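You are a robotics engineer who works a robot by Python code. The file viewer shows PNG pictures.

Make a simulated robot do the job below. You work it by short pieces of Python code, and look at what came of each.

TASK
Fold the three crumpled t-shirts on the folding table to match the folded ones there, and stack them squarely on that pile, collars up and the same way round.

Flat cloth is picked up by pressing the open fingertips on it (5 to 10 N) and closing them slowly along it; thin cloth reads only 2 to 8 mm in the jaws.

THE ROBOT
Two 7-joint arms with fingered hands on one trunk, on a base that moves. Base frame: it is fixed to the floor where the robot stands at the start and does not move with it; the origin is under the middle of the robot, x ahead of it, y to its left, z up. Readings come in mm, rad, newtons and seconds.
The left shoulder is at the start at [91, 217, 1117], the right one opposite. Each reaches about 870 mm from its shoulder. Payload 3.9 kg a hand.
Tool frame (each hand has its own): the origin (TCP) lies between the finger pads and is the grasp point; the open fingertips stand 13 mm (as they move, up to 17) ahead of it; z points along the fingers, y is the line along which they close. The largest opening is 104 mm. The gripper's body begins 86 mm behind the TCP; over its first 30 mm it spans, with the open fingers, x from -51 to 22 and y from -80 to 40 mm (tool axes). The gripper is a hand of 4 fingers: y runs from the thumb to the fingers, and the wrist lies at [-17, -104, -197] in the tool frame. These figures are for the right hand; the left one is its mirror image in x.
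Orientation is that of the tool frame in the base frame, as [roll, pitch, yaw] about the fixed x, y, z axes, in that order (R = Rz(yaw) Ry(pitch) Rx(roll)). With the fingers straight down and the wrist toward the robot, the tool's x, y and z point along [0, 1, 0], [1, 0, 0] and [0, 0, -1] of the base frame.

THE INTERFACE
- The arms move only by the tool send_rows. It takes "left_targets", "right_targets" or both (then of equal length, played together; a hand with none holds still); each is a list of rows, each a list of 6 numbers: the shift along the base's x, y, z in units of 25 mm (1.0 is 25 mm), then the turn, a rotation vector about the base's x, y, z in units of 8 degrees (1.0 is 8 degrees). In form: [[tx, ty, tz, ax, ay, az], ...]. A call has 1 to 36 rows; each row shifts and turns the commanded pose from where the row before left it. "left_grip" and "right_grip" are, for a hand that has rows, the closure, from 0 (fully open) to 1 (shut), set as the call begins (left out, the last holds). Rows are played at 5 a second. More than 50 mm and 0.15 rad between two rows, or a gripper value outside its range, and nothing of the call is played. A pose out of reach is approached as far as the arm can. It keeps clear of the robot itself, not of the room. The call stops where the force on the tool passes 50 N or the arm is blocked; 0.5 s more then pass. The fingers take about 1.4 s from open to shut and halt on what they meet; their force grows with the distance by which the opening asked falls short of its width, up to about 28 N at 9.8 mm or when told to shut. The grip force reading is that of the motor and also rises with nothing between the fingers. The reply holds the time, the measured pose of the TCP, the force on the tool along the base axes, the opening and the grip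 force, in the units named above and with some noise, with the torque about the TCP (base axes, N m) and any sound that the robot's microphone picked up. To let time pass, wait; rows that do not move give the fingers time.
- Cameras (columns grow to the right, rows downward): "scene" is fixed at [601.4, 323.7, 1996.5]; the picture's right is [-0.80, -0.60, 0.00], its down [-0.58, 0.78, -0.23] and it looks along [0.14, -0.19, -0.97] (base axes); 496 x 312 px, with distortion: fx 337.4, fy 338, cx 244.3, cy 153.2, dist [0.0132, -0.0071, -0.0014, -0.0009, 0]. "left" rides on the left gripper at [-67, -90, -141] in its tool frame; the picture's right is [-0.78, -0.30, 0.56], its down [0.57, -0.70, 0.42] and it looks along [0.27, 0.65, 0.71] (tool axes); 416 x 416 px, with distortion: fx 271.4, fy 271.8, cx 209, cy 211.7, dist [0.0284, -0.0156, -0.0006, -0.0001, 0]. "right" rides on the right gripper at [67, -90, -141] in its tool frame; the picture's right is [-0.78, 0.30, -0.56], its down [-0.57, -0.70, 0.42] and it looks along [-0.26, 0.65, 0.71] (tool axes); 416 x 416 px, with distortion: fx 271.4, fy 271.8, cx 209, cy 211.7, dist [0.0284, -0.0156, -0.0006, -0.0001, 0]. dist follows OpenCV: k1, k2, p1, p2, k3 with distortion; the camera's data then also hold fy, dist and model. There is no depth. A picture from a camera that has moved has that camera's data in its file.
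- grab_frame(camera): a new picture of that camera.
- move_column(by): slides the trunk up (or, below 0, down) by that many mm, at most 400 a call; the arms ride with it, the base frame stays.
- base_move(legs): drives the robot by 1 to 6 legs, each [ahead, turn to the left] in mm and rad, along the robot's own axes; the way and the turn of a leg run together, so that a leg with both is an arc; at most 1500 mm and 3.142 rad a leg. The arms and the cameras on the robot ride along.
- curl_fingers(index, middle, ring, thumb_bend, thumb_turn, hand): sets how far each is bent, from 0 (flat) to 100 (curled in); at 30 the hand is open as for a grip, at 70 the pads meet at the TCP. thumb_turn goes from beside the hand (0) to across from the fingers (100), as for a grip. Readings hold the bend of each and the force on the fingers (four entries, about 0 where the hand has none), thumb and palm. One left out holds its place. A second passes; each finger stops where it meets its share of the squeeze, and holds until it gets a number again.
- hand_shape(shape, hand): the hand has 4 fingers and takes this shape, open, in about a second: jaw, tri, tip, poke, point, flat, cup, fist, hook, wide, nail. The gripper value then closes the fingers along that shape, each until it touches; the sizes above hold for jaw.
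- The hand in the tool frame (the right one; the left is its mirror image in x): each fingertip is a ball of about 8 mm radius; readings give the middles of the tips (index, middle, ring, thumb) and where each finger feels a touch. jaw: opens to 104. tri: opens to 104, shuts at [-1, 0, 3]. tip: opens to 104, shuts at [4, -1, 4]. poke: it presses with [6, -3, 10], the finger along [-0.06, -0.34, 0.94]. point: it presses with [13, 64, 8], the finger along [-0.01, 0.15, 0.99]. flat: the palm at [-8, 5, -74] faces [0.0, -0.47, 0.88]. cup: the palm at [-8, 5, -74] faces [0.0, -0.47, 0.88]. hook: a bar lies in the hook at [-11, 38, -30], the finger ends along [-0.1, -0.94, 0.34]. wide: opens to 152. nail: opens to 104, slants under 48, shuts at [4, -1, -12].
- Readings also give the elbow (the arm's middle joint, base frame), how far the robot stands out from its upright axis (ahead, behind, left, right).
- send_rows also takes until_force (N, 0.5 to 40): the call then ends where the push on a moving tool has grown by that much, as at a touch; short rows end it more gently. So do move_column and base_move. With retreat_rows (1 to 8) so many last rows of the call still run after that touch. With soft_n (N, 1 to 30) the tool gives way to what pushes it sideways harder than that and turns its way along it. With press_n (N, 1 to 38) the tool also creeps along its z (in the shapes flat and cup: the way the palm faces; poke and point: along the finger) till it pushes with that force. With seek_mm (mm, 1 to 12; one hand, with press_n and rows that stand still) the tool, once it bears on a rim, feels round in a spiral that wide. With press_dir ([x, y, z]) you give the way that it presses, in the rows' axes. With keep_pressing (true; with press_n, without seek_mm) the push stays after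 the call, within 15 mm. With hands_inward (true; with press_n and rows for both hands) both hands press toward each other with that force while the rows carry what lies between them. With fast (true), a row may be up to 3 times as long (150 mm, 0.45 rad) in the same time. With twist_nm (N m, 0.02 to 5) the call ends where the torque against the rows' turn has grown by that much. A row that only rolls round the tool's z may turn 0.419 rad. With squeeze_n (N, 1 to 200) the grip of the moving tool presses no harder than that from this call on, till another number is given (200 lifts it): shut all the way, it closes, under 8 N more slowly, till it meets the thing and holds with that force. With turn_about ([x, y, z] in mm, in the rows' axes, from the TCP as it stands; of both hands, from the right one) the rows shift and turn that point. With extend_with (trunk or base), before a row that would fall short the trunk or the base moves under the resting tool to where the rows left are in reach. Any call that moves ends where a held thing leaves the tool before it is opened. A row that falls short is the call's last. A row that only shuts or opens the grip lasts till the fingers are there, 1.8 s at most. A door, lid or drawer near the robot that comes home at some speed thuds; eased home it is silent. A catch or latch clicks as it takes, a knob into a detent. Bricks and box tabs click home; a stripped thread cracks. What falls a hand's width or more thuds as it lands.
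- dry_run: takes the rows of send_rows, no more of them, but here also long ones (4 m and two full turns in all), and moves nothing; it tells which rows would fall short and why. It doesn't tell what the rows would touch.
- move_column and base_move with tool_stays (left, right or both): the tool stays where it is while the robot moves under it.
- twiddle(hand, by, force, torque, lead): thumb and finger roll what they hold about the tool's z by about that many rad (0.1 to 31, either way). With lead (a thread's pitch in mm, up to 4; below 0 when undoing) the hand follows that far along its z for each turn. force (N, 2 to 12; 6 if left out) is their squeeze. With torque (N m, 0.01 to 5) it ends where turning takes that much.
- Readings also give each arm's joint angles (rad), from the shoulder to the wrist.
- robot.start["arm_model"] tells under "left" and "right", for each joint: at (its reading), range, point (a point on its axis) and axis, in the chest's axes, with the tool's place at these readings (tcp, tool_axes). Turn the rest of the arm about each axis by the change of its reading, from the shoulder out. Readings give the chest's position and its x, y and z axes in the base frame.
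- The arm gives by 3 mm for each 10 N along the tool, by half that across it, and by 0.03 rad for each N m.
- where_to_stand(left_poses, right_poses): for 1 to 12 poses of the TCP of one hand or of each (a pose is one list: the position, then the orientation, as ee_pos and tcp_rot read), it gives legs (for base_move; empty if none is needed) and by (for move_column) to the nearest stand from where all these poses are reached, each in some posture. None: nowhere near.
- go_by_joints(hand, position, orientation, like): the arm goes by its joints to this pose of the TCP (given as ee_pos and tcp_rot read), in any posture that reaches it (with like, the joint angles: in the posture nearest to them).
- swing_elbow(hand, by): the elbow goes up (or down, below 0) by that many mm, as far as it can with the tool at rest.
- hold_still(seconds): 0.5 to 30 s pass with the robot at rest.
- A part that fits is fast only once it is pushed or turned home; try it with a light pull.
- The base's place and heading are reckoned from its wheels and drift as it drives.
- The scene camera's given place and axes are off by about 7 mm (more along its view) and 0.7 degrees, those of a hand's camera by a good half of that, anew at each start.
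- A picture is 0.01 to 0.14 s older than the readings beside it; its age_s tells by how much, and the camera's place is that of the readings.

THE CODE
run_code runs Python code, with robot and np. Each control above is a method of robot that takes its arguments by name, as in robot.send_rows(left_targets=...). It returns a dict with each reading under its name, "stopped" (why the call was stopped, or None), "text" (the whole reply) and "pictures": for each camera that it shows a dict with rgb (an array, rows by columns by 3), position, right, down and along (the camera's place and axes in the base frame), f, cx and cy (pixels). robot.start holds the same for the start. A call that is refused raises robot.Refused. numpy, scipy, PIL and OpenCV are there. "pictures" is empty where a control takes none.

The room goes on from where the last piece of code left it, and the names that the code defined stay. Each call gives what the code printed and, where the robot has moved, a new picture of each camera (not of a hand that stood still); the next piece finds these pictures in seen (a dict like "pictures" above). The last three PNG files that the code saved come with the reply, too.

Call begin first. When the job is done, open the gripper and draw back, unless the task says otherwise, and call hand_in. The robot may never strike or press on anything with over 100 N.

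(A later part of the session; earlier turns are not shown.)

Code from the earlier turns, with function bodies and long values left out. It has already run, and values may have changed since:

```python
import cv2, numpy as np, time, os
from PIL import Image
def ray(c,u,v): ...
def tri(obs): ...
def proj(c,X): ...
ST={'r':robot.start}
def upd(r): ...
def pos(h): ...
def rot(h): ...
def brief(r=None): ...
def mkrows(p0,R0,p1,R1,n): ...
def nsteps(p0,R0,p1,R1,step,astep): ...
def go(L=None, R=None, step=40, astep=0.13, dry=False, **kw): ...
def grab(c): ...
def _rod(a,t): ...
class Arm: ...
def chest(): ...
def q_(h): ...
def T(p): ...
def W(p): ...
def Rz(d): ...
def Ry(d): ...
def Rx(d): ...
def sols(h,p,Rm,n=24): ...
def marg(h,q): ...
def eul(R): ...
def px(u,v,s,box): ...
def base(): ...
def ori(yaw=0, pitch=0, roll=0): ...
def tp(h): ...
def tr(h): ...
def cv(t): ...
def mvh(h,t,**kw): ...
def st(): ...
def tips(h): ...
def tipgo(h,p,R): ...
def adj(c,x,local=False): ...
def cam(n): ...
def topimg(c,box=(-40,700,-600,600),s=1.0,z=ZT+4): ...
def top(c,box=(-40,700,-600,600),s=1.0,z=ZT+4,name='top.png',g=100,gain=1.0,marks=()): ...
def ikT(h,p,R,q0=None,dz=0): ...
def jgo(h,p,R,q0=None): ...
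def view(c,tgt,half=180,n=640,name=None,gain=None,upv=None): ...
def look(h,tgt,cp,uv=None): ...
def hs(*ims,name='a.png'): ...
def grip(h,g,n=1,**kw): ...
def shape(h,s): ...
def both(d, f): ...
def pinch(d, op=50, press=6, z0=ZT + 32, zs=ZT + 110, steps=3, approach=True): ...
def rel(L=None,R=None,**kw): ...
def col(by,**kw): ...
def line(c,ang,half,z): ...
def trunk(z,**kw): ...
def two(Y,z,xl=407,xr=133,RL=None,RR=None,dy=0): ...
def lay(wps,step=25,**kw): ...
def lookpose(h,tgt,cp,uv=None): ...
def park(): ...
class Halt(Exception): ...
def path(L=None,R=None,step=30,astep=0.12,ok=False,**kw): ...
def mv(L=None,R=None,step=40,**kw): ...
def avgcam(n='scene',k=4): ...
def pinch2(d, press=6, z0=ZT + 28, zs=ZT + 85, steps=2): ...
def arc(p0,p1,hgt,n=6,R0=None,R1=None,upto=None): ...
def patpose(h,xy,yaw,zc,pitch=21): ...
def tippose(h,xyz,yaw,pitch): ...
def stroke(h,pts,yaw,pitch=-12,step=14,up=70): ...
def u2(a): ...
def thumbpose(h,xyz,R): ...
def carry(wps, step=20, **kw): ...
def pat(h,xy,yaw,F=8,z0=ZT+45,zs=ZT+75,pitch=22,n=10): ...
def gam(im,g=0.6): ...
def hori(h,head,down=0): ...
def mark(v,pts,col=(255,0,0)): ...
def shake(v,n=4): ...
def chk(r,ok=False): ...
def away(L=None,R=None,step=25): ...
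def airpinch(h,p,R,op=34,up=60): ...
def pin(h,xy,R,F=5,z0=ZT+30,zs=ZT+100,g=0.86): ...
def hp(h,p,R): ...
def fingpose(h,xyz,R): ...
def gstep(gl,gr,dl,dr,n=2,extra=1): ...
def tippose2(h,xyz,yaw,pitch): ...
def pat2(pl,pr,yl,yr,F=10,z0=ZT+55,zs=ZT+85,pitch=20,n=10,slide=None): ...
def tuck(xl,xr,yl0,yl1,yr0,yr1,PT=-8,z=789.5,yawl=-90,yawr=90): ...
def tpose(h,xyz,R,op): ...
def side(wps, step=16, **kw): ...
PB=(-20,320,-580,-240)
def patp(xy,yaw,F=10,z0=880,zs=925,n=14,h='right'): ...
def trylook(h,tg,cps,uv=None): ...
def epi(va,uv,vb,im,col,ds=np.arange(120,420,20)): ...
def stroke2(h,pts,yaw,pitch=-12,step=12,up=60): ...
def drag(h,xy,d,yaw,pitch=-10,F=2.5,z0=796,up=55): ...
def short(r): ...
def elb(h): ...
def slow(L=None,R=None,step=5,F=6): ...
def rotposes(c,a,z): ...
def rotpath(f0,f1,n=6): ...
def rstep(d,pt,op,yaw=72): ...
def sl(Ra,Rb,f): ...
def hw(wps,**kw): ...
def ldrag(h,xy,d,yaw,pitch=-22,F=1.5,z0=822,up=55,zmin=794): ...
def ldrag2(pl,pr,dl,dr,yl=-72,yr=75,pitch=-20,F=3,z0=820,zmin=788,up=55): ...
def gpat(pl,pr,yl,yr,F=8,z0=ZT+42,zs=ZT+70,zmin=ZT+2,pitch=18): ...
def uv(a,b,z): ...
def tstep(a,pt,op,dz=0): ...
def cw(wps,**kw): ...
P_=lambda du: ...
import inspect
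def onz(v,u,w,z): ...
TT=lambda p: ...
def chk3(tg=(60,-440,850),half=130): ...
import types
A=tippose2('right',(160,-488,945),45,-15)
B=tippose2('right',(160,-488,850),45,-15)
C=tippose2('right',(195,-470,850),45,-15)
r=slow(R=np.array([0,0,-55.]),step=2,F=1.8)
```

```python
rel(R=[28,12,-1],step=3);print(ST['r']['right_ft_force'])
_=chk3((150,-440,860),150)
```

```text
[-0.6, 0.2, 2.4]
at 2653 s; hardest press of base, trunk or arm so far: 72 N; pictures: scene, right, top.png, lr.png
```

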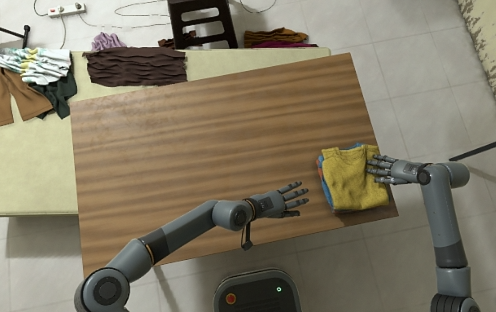

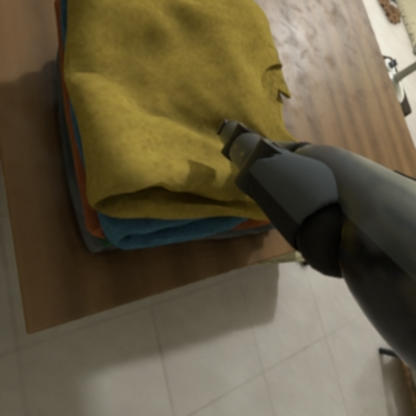

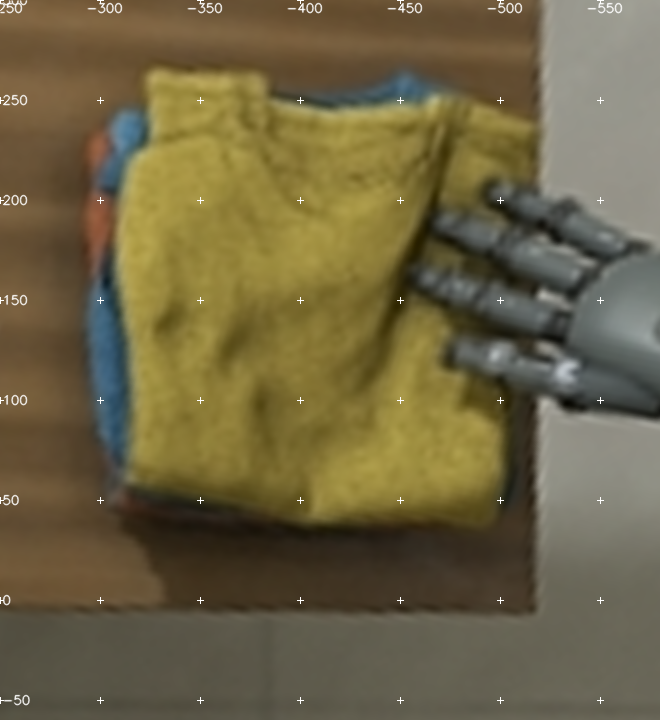

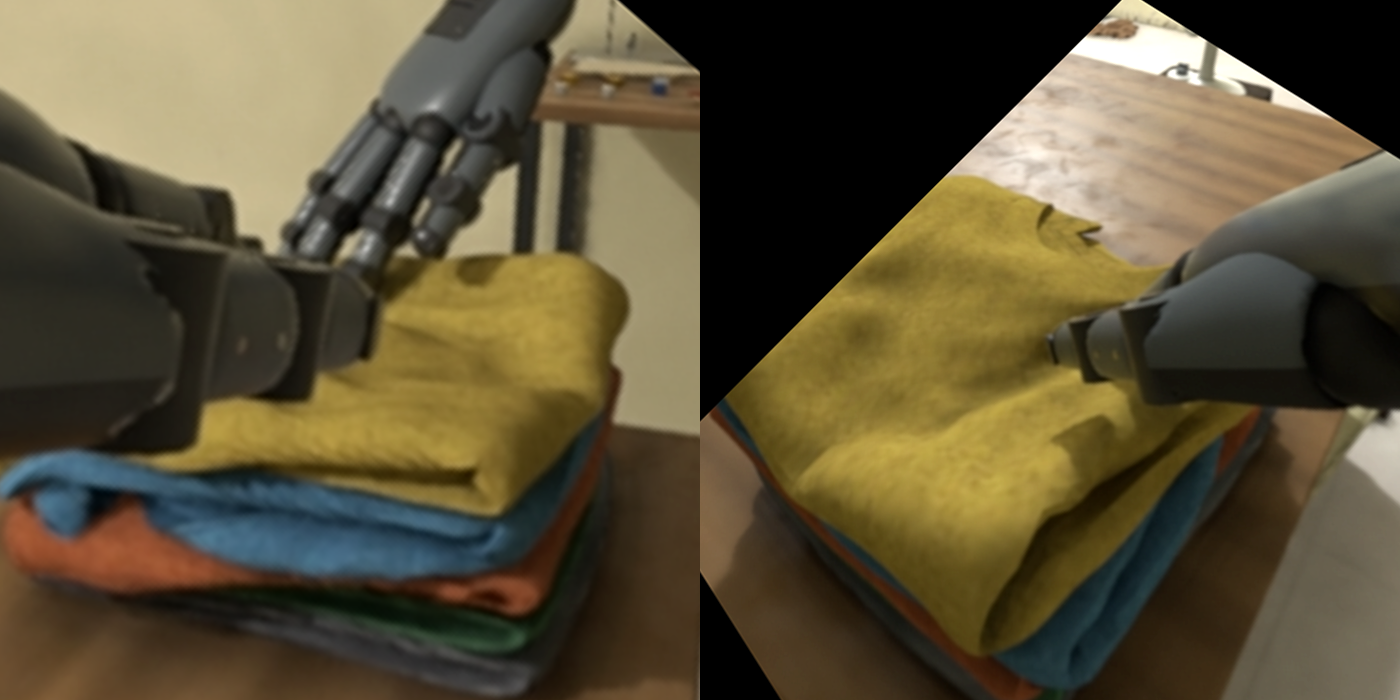

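```python
away(R=np.array([0,0,45.]),step=8);away(R=np.array([-20,-70,25.]),step=20)
_=chk3((150,-440,860),150)
```

```text
at 2656 s; hardest press of base, trunk or arm so far: 72 N; pictures: scene, right, top.png, lr.png
```

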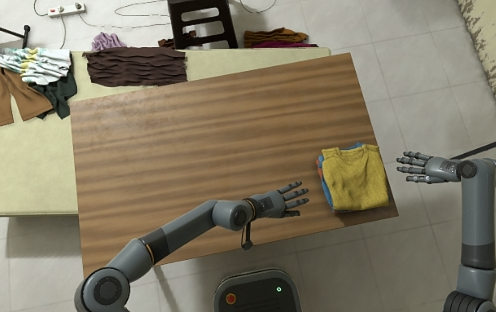

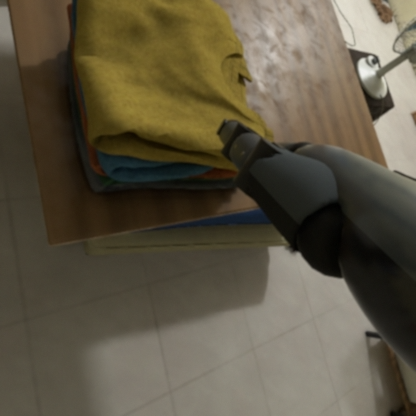

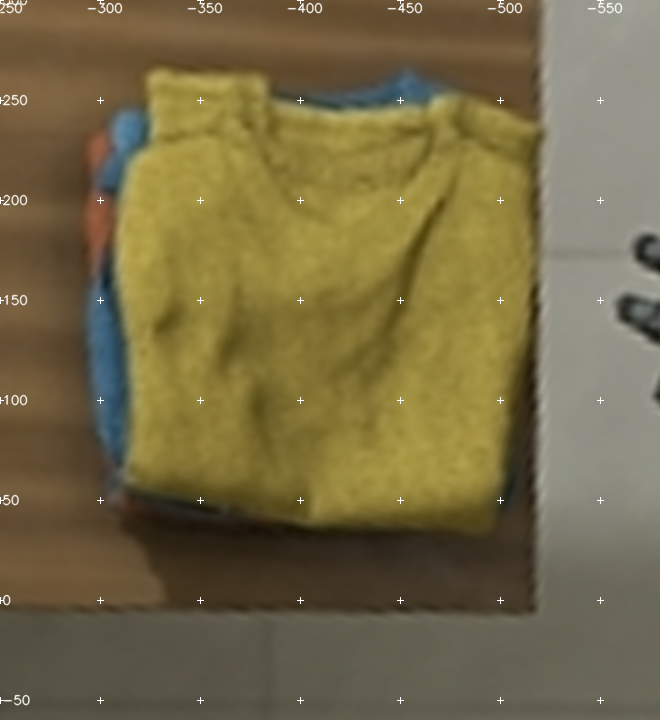

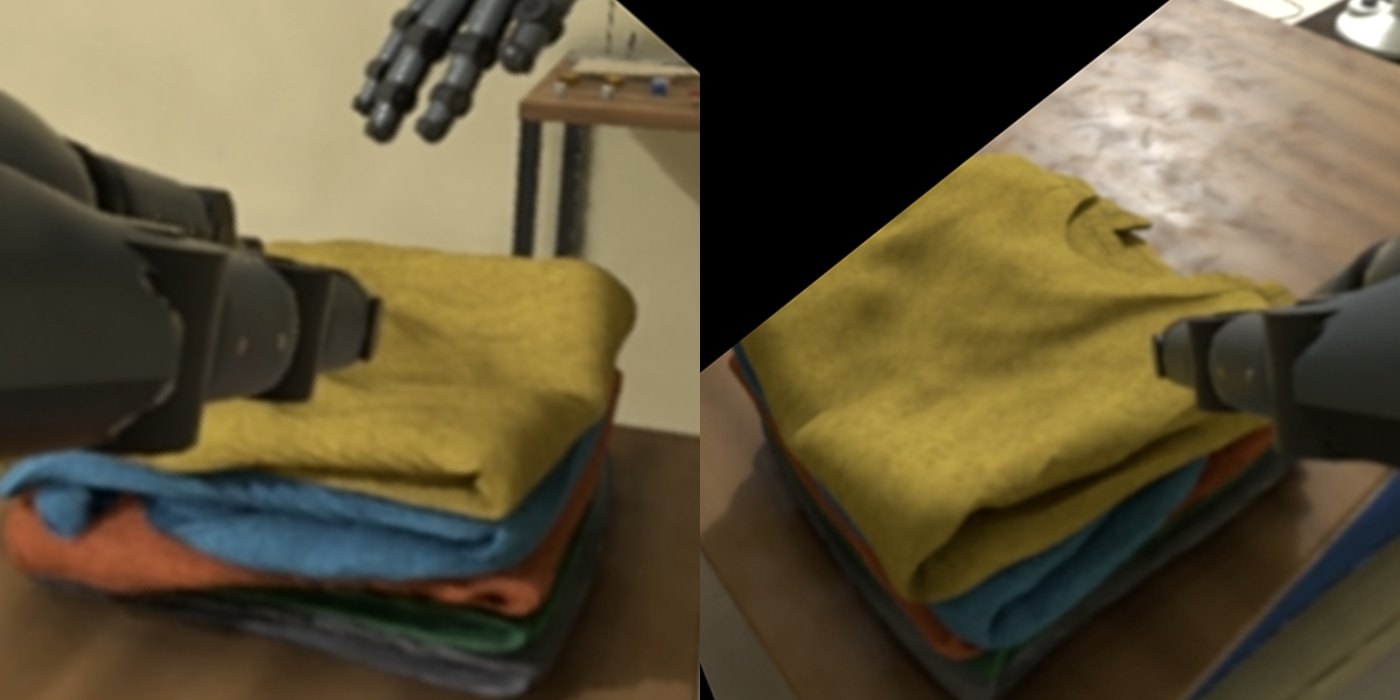

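```python
mv(R=tippose2('right',(135,-482,935),55,-15));mv(R=tippose2('right',(135,-482,903),55,-15),step=14)
print(elb('right').round())
r=slow(R=np.array([0,0,-55.]),step=2,F=2.2);print(tips('right').round(),r['right_ft_force'])
rel(R=[34,4,-2],step=3);print(ST['r']['right_ft_force'])
t1=top(avgcam('scene'),box=(-60,300,-580,-250),s=2.0,z=860,name=None,g=50)
away(R=np.array([0,0,45.]),step=8);away(R=np.array([-10,-75,25.]),step=20)
sc,a,b=chk3((150,-440,860),150)
Image.fromarray(np.hstack([t1,top(sc,box=(-60,300,-580,-250),s=2.0,z=860,name=None,g=50)])).save('top.png')
```

```text
[ 122. -489. -107.]
  ! stopped in row 27 (right hand): the force on the tool changed by as much as was asked; the commanded pose now lies on the row's line, as far along as the tool got
[[ 105. -478.  861.]
 [ 136. -482.  857.]
 [ 154. -504.  864.]
 [  69. -485.  896.]] [-0.1, 0.0, 2.6]
[-0.5, 0.1, 2.8]
at 2669 s; hardest press of base, trunk or arm so far: 72 N; pictures: scene, right, lr.png, top.png
```

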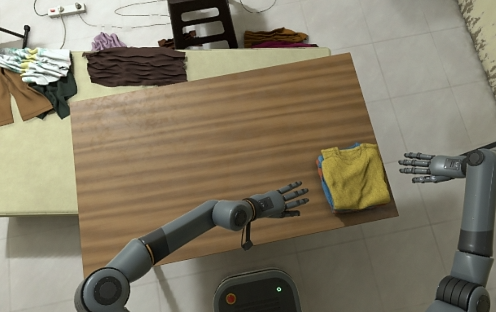

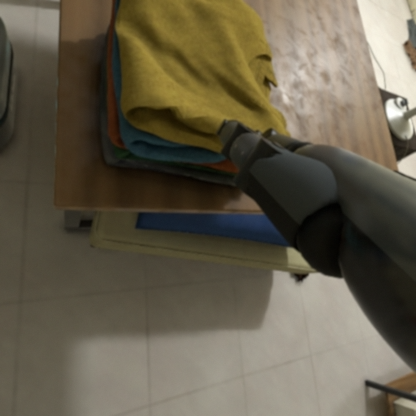

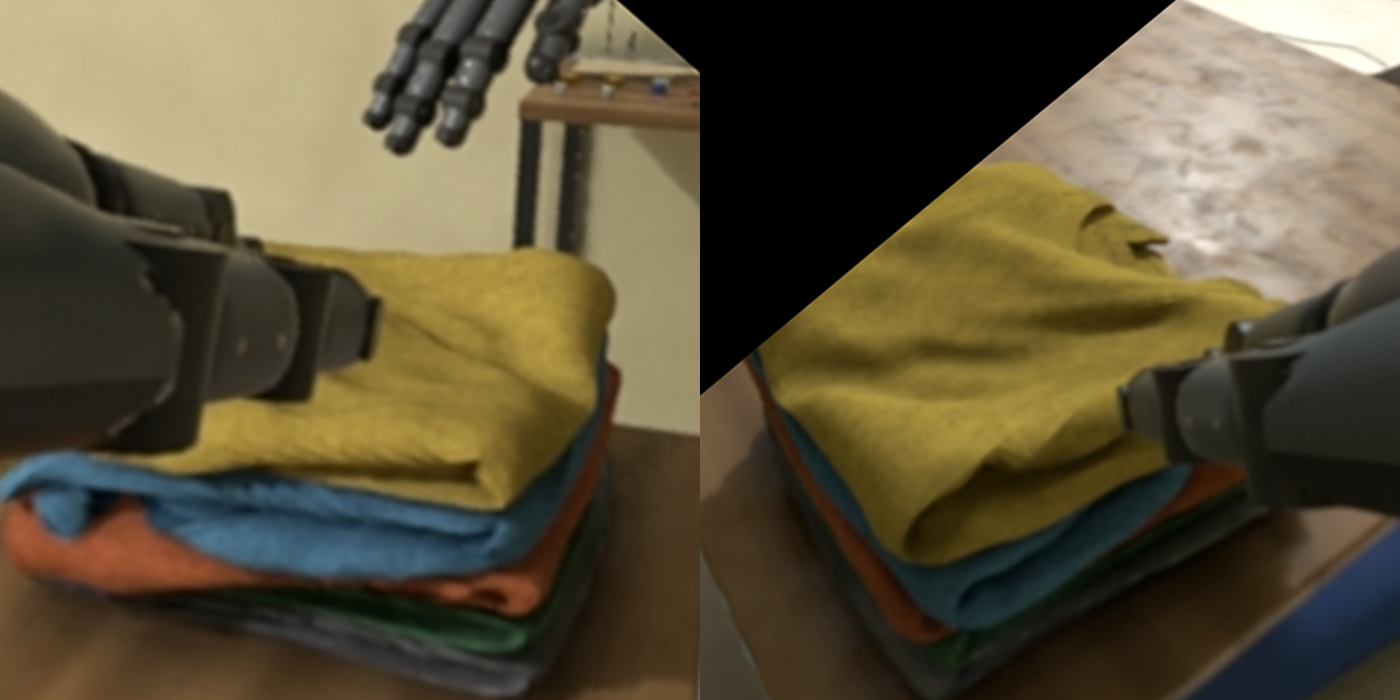

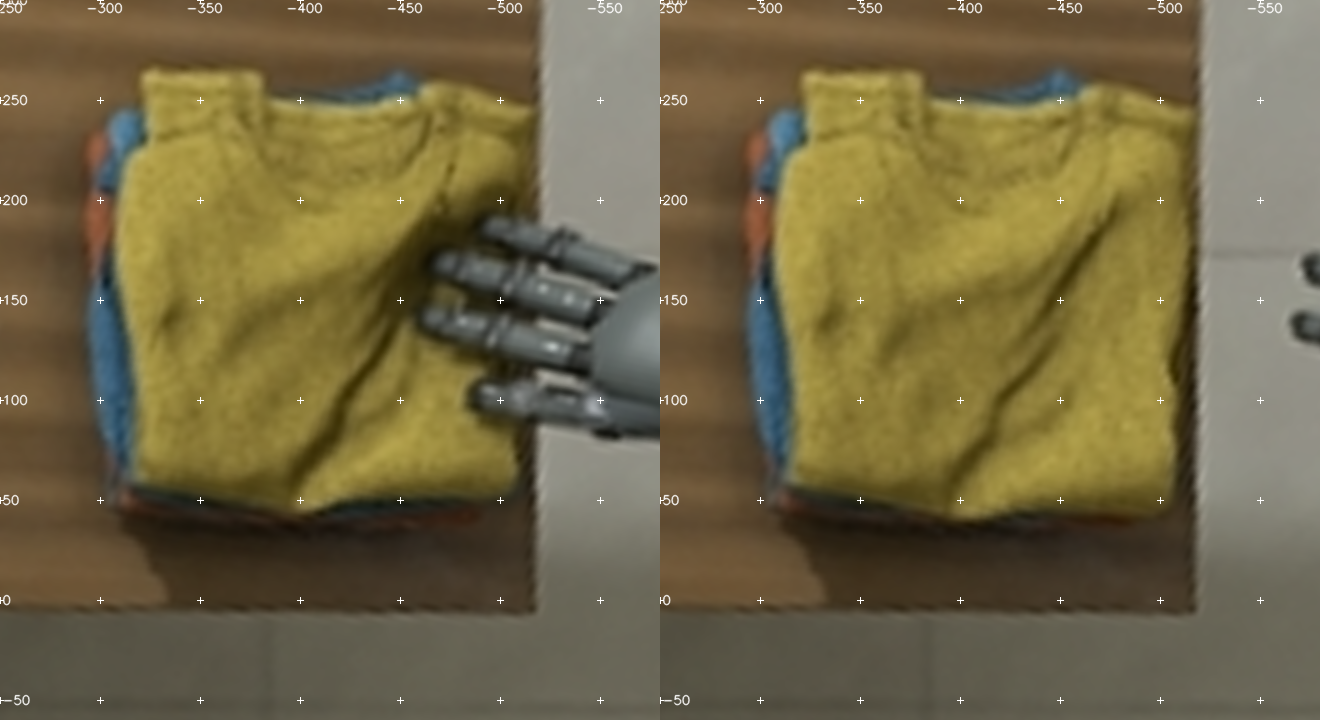

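```python
away(R=np.array([0,0,25.]))
gpat(None,(85,-470),0,62,F=10,z0=908,zs=940,zmin=836,pitch=18)
gpat(None,(170,-470),0,62,F=10,z0=908,zs=940,zmin=836,pitch=18)
away(R=np.array([-20,-110,30.]),step=20)
sc,a,b=chk3((150,-440,860),160)
```

```text
right [850. 849. 850.] [-0.4, 0.3, 7.3] [ 110. -465. -157.]
right [888. 887. 888.] [0.5, -0.6, -0.1] [ 218. -442. -129.]
  ! right hand out of reach, approached as far as the arm can: row 3 (row 3: the arm is stretched; short by 18.0 mm and 0.0 rad)
at 2690 s; hardest press of base, trunk or arm so far: 72 N; pictures: scene, right, top.png, lr.png
```

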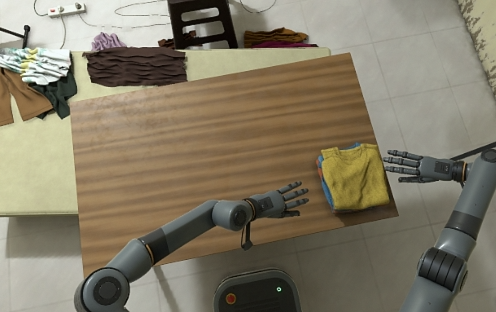

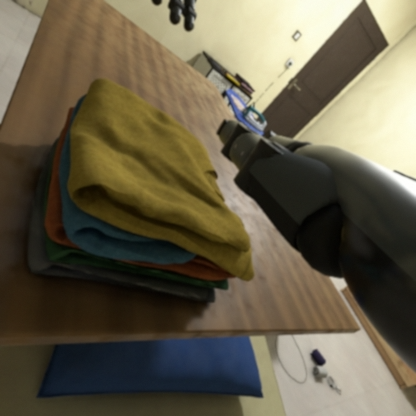

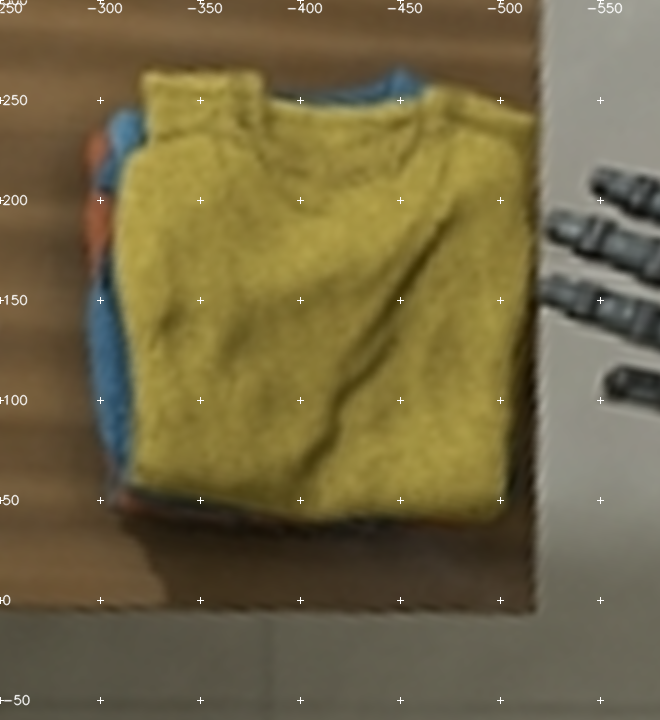

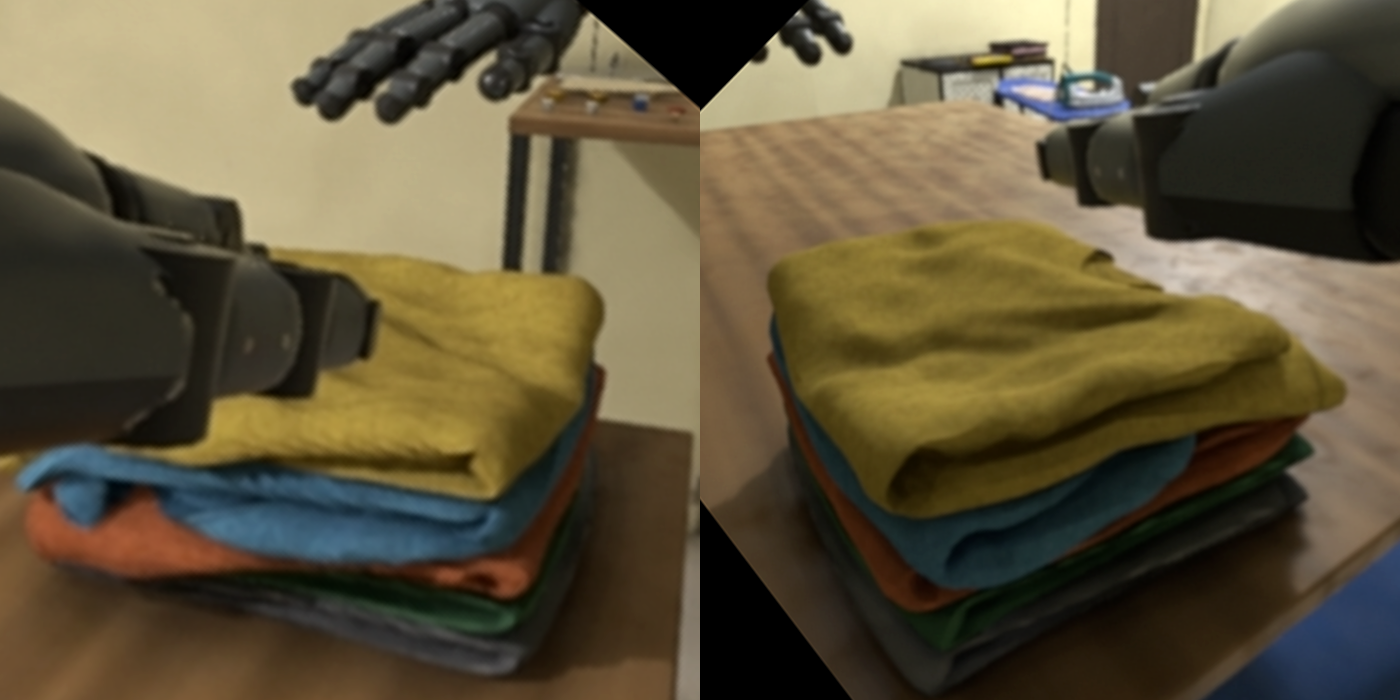

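```python
mv(R=patpose('right',(150,-470),35,960,18),step=20)
gpat(None,(158,-455),0,35,F=10,z0=908,zs=945,zmin=836,pitch=18)
mv(R=(np.array([20.,-560,1040]),ori(10,18)),step=25)
mv(L=(np.array([58.,-130,960]),ori(-50,15)),step=25)
st()
sc,a,b=chk3((150,-410,840),170)
```

```text
right [854. 853. 852.] [0.3, -0.8, 8.8] [  58. -431. -200.]
  left [  58. -131.  961.] F [ 0.2 -0.2 -0.7] w 96.1 gf 0.1 q [ 2.   0.6 -2.3  2.1 -0.1 -0.6  2.4]
  right [  21. -561. 1041.] F [ 0.5  1.5 -0.1] w 0.0 gf 0.2 q [-0.5  0.8  0.8  2.   1.5 -1.2 -0.4]
at 2707 s; hardest press of base, trunk or arm so far: 72 N; pictures: scene, right, left, top.png, lr.png
```

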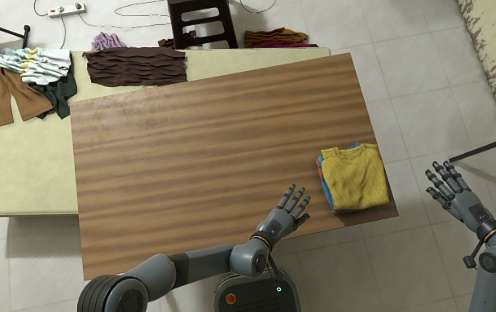

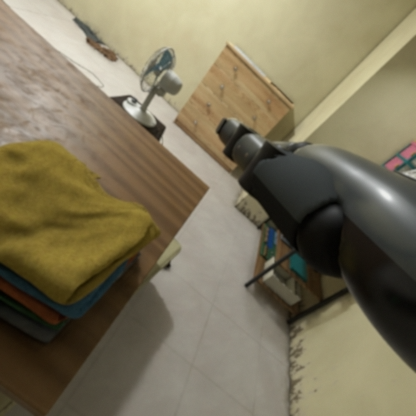

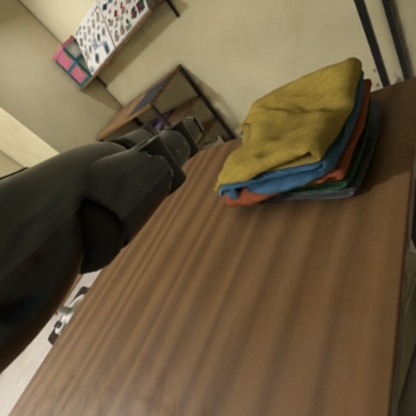

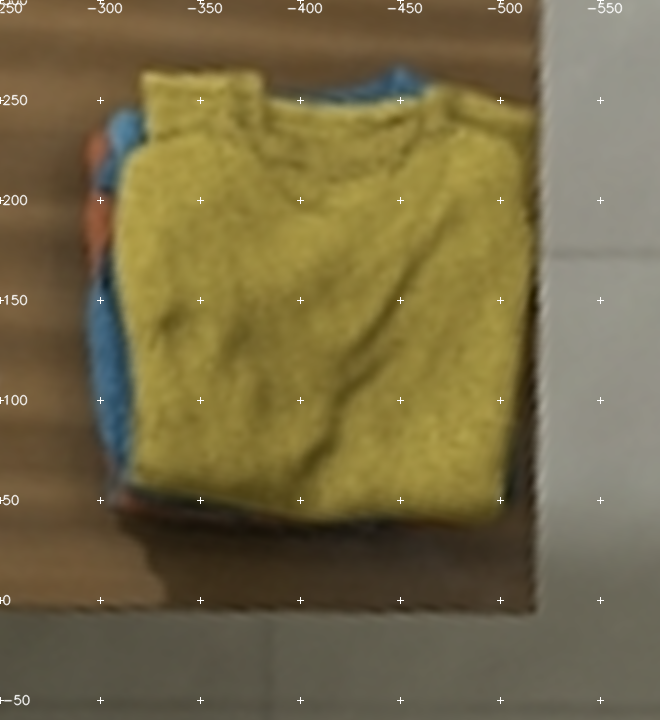

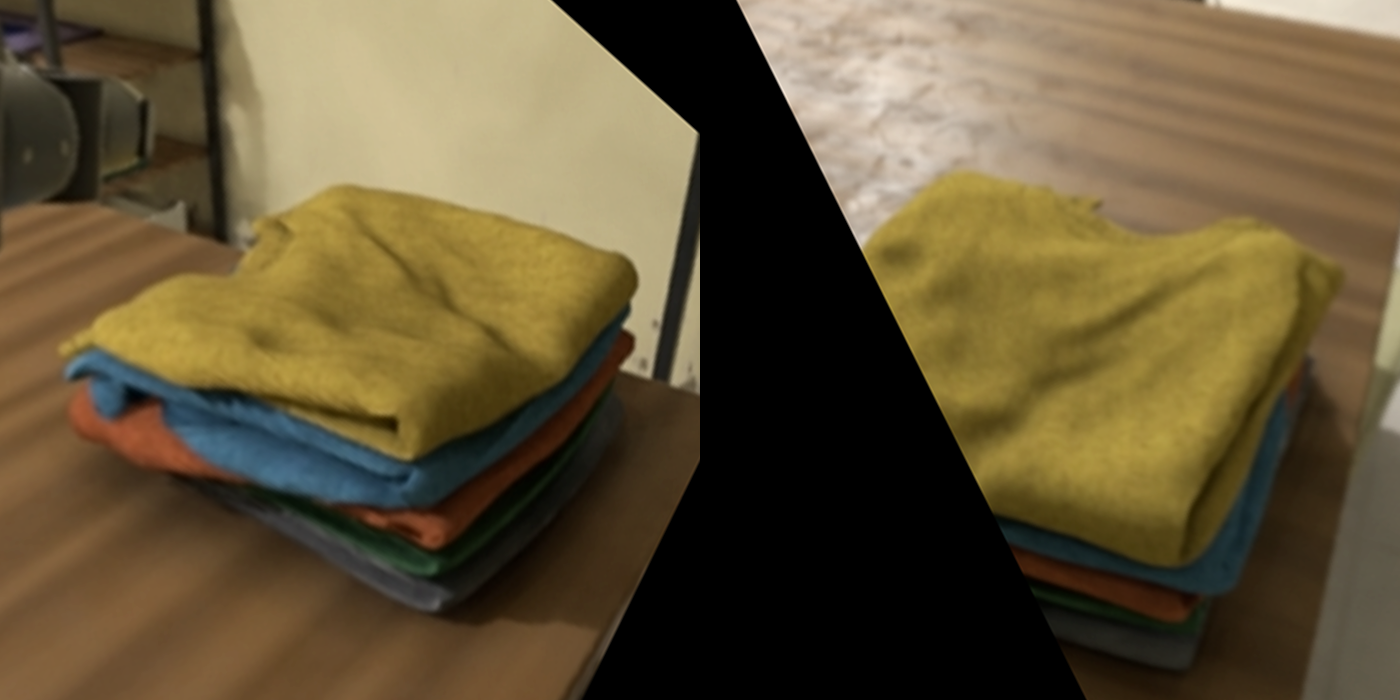

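```python
mv(L=(np.array([40.,60,1040]),ori(-25,15)),R=(np.array([-10.,-640,1080]),ori(0,18)),step=25)
shape('both','jaw');grip('both',0,n=2)
s0=avgcam('scene')
upd(robot.hold_still(seconds=6))
s1=avgcam('scene');st()
a=top(s0,box=PB,s=2,z=860,name=None,g=50);b=top(s1,box=PB,s=2,z=860,name='top.png',g=50)
print('mean change',np.abs(a.astype(float)-b).mean().round(2))
print(tips('left').round(),tips('right').round())
Image.fromarray(s1['rgb']).resize((992,624),Image.BICUBIC).save('scene.png')
```

```text
! left hand out of reach, approached as far as the arm can: row 9 (row 9: the arm would meet the robot's body; short by 16.0 mm and 0.035 rad)
  left [  42.   46. 1032.] F [-0.1 -0.5  0.2] w 96.1 gf 0.1 q [-0.1 -0.1 -0.6  2.5 -0.2 -1.6 -0. ]
  right [ -10. -640. 1081.] F [ 0.3 -0.4  0.1] w 0.0 gf 0.1 q [-0.5  0.9  1.   1.9  1.5 -1.2 -0.4]
Traceback (most recent call last):
  File "code291", line 1, in <module>
    mv(L=(np.array([40.,60,1040]),ori(-25,15)),R=(np.array([-10.,-640,1080]),ori(0,18)),step=25)
    ~~^^^^^^^^^^^^^^^^^^^^^^^^^^^^^^^^^^^^^^^^^^^^^^^^^^^^^^^^^^^^^^^^^^^^^^^^^^^^^^^^^^^^^^^^^^
  File "code48", line 27, in mv
    return path(L=None if L is None else [L],R=None if R is None else [R],step=step,**kw)
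  File "code48", line 23, in path
    r=chk(upd(robot.send_rows(**{h+'_targets':v[i:i+36] for h,v in rows.items()},**kw)),ok)
  File "code98", line 6, in chk
    if (m or r['stopped']) and not ok: st();raise Halt('fell short or stopped')
                                            ^^^^^^^^^^^^^^^^^^^^^^^^^^^^^^^^^^^
Halt: fell short or stopped
at 2712 s; hardest press of base, trunk or arm so far: 72 N; pictures: scene, right, left
```

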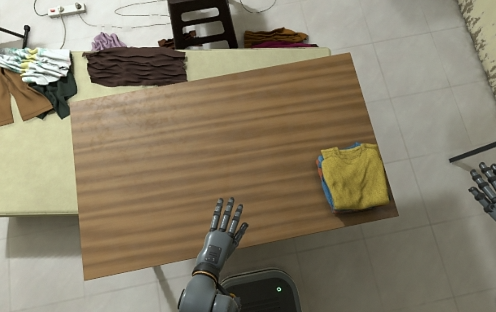

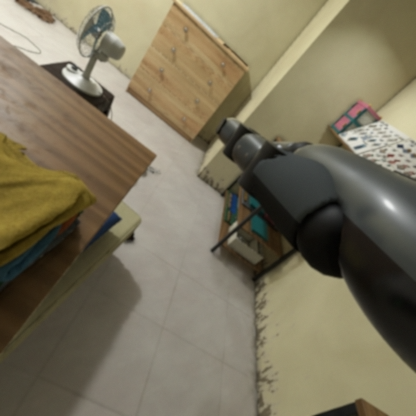

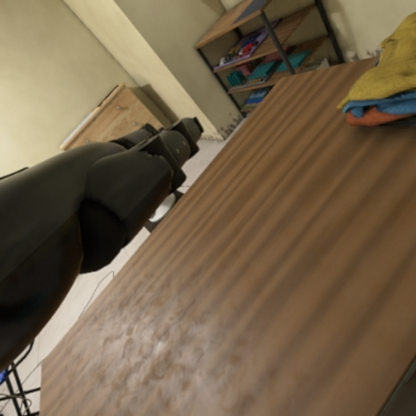

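```python
print(elb('left').round())
Pn=(np.array([130.,120,1030]),ori(-25,15))
path(L=[Pn],dry=True)
mv(L=Pn,step=20,ok=True);print(elb('left').round())
shape('both','jaw');grip('both',0,n=2)
s0=avgcam('scene')
upd(robot.hold_still(seconds=6))
s1=avgcam('scene');st()
a=top(s0,box=PB,s=2,z=860,name=None,g=50);b=top(s1,box=PB,s=2,z=860,name='top.png',g=50)
print('mean change',np.abs(a.astype(float)-b).mean().round(2))
print(tips('left').round(),tips('right').round())
Image.fromarray(s1['rgb']).resize((992,624),Image.BICUBIC).save('scene.png')
```

```text
[  63.  173. -283.]
4 ['every row is in reach']
[ 142.  279. -279.]
  left [ 131.  119. 1031.] F [-0.5 -0.5  0.5] w 101.0 gf 0.0 q [ 0.1  0.2 -0.3  2.4  0.2 -1.5  0.1]
  right [ -10. -640. 1081.] F [ 0.3 -0.5  0.3] w 95.8 gf 0.1 q [-0.5  0.9  1.   1.9  1.5 -1.2 -0.4]
mean change 0.45
[[ 178.   83. 1044.]
 [ 189.  104. 1042.]
 [ 198.  126. 1047.]
 [  79.  143. 1014.]] [[  47. -628. 1096.]
 [  49. -651. 1096.]
 [  48. -675. 1099.]
 [ -67. -641. 1061.]]
at 2723 s; hardest press of base, trunk or arm so far: 72 N; pictures: scene, right, left, top.png, scene.png
```

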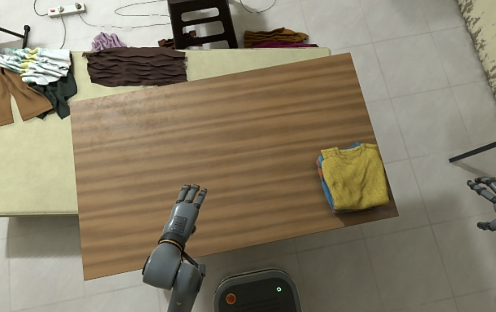

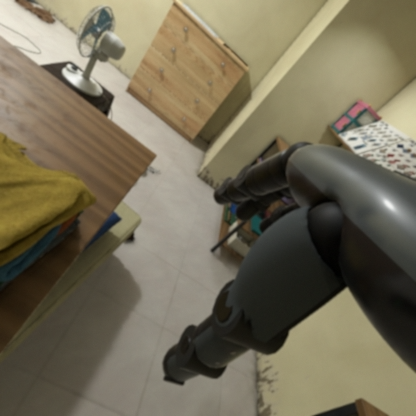

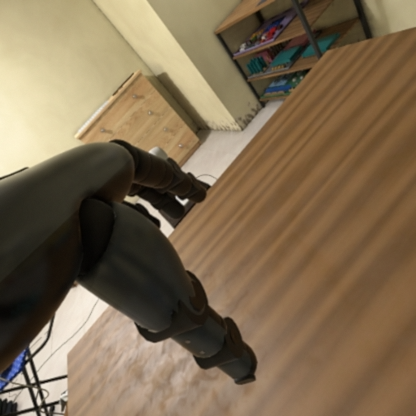

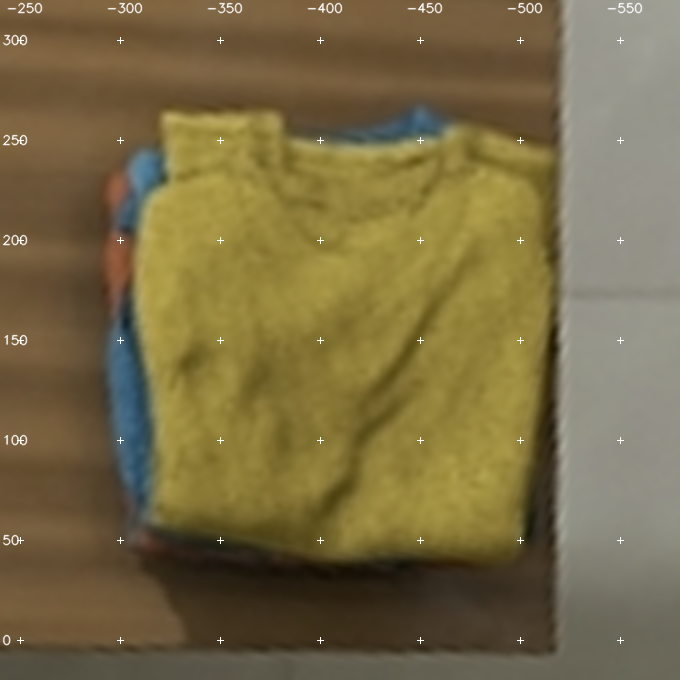

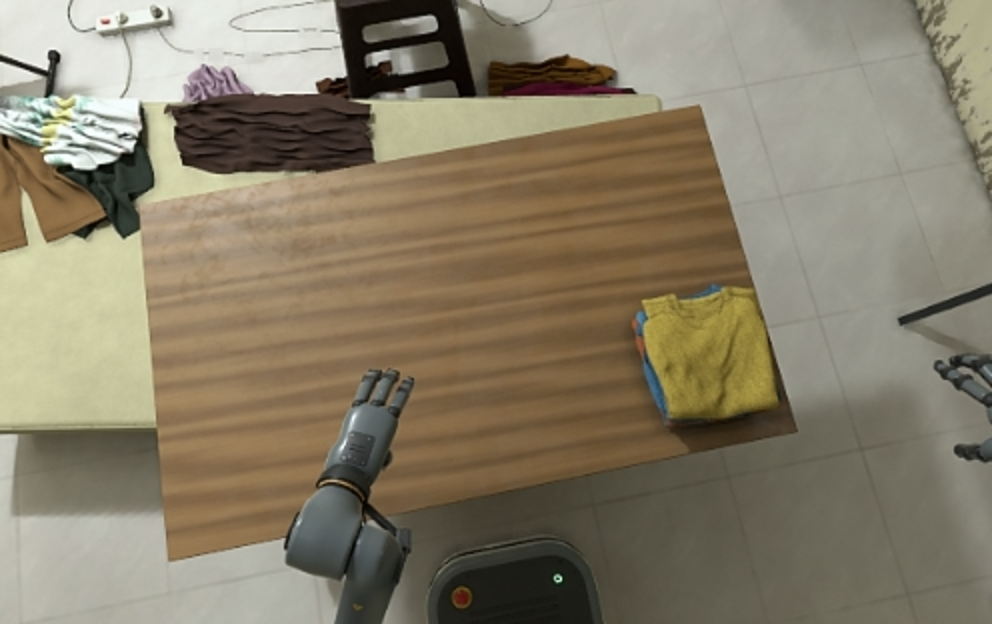

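Request:
hand_in()

```text
Handed in.
```

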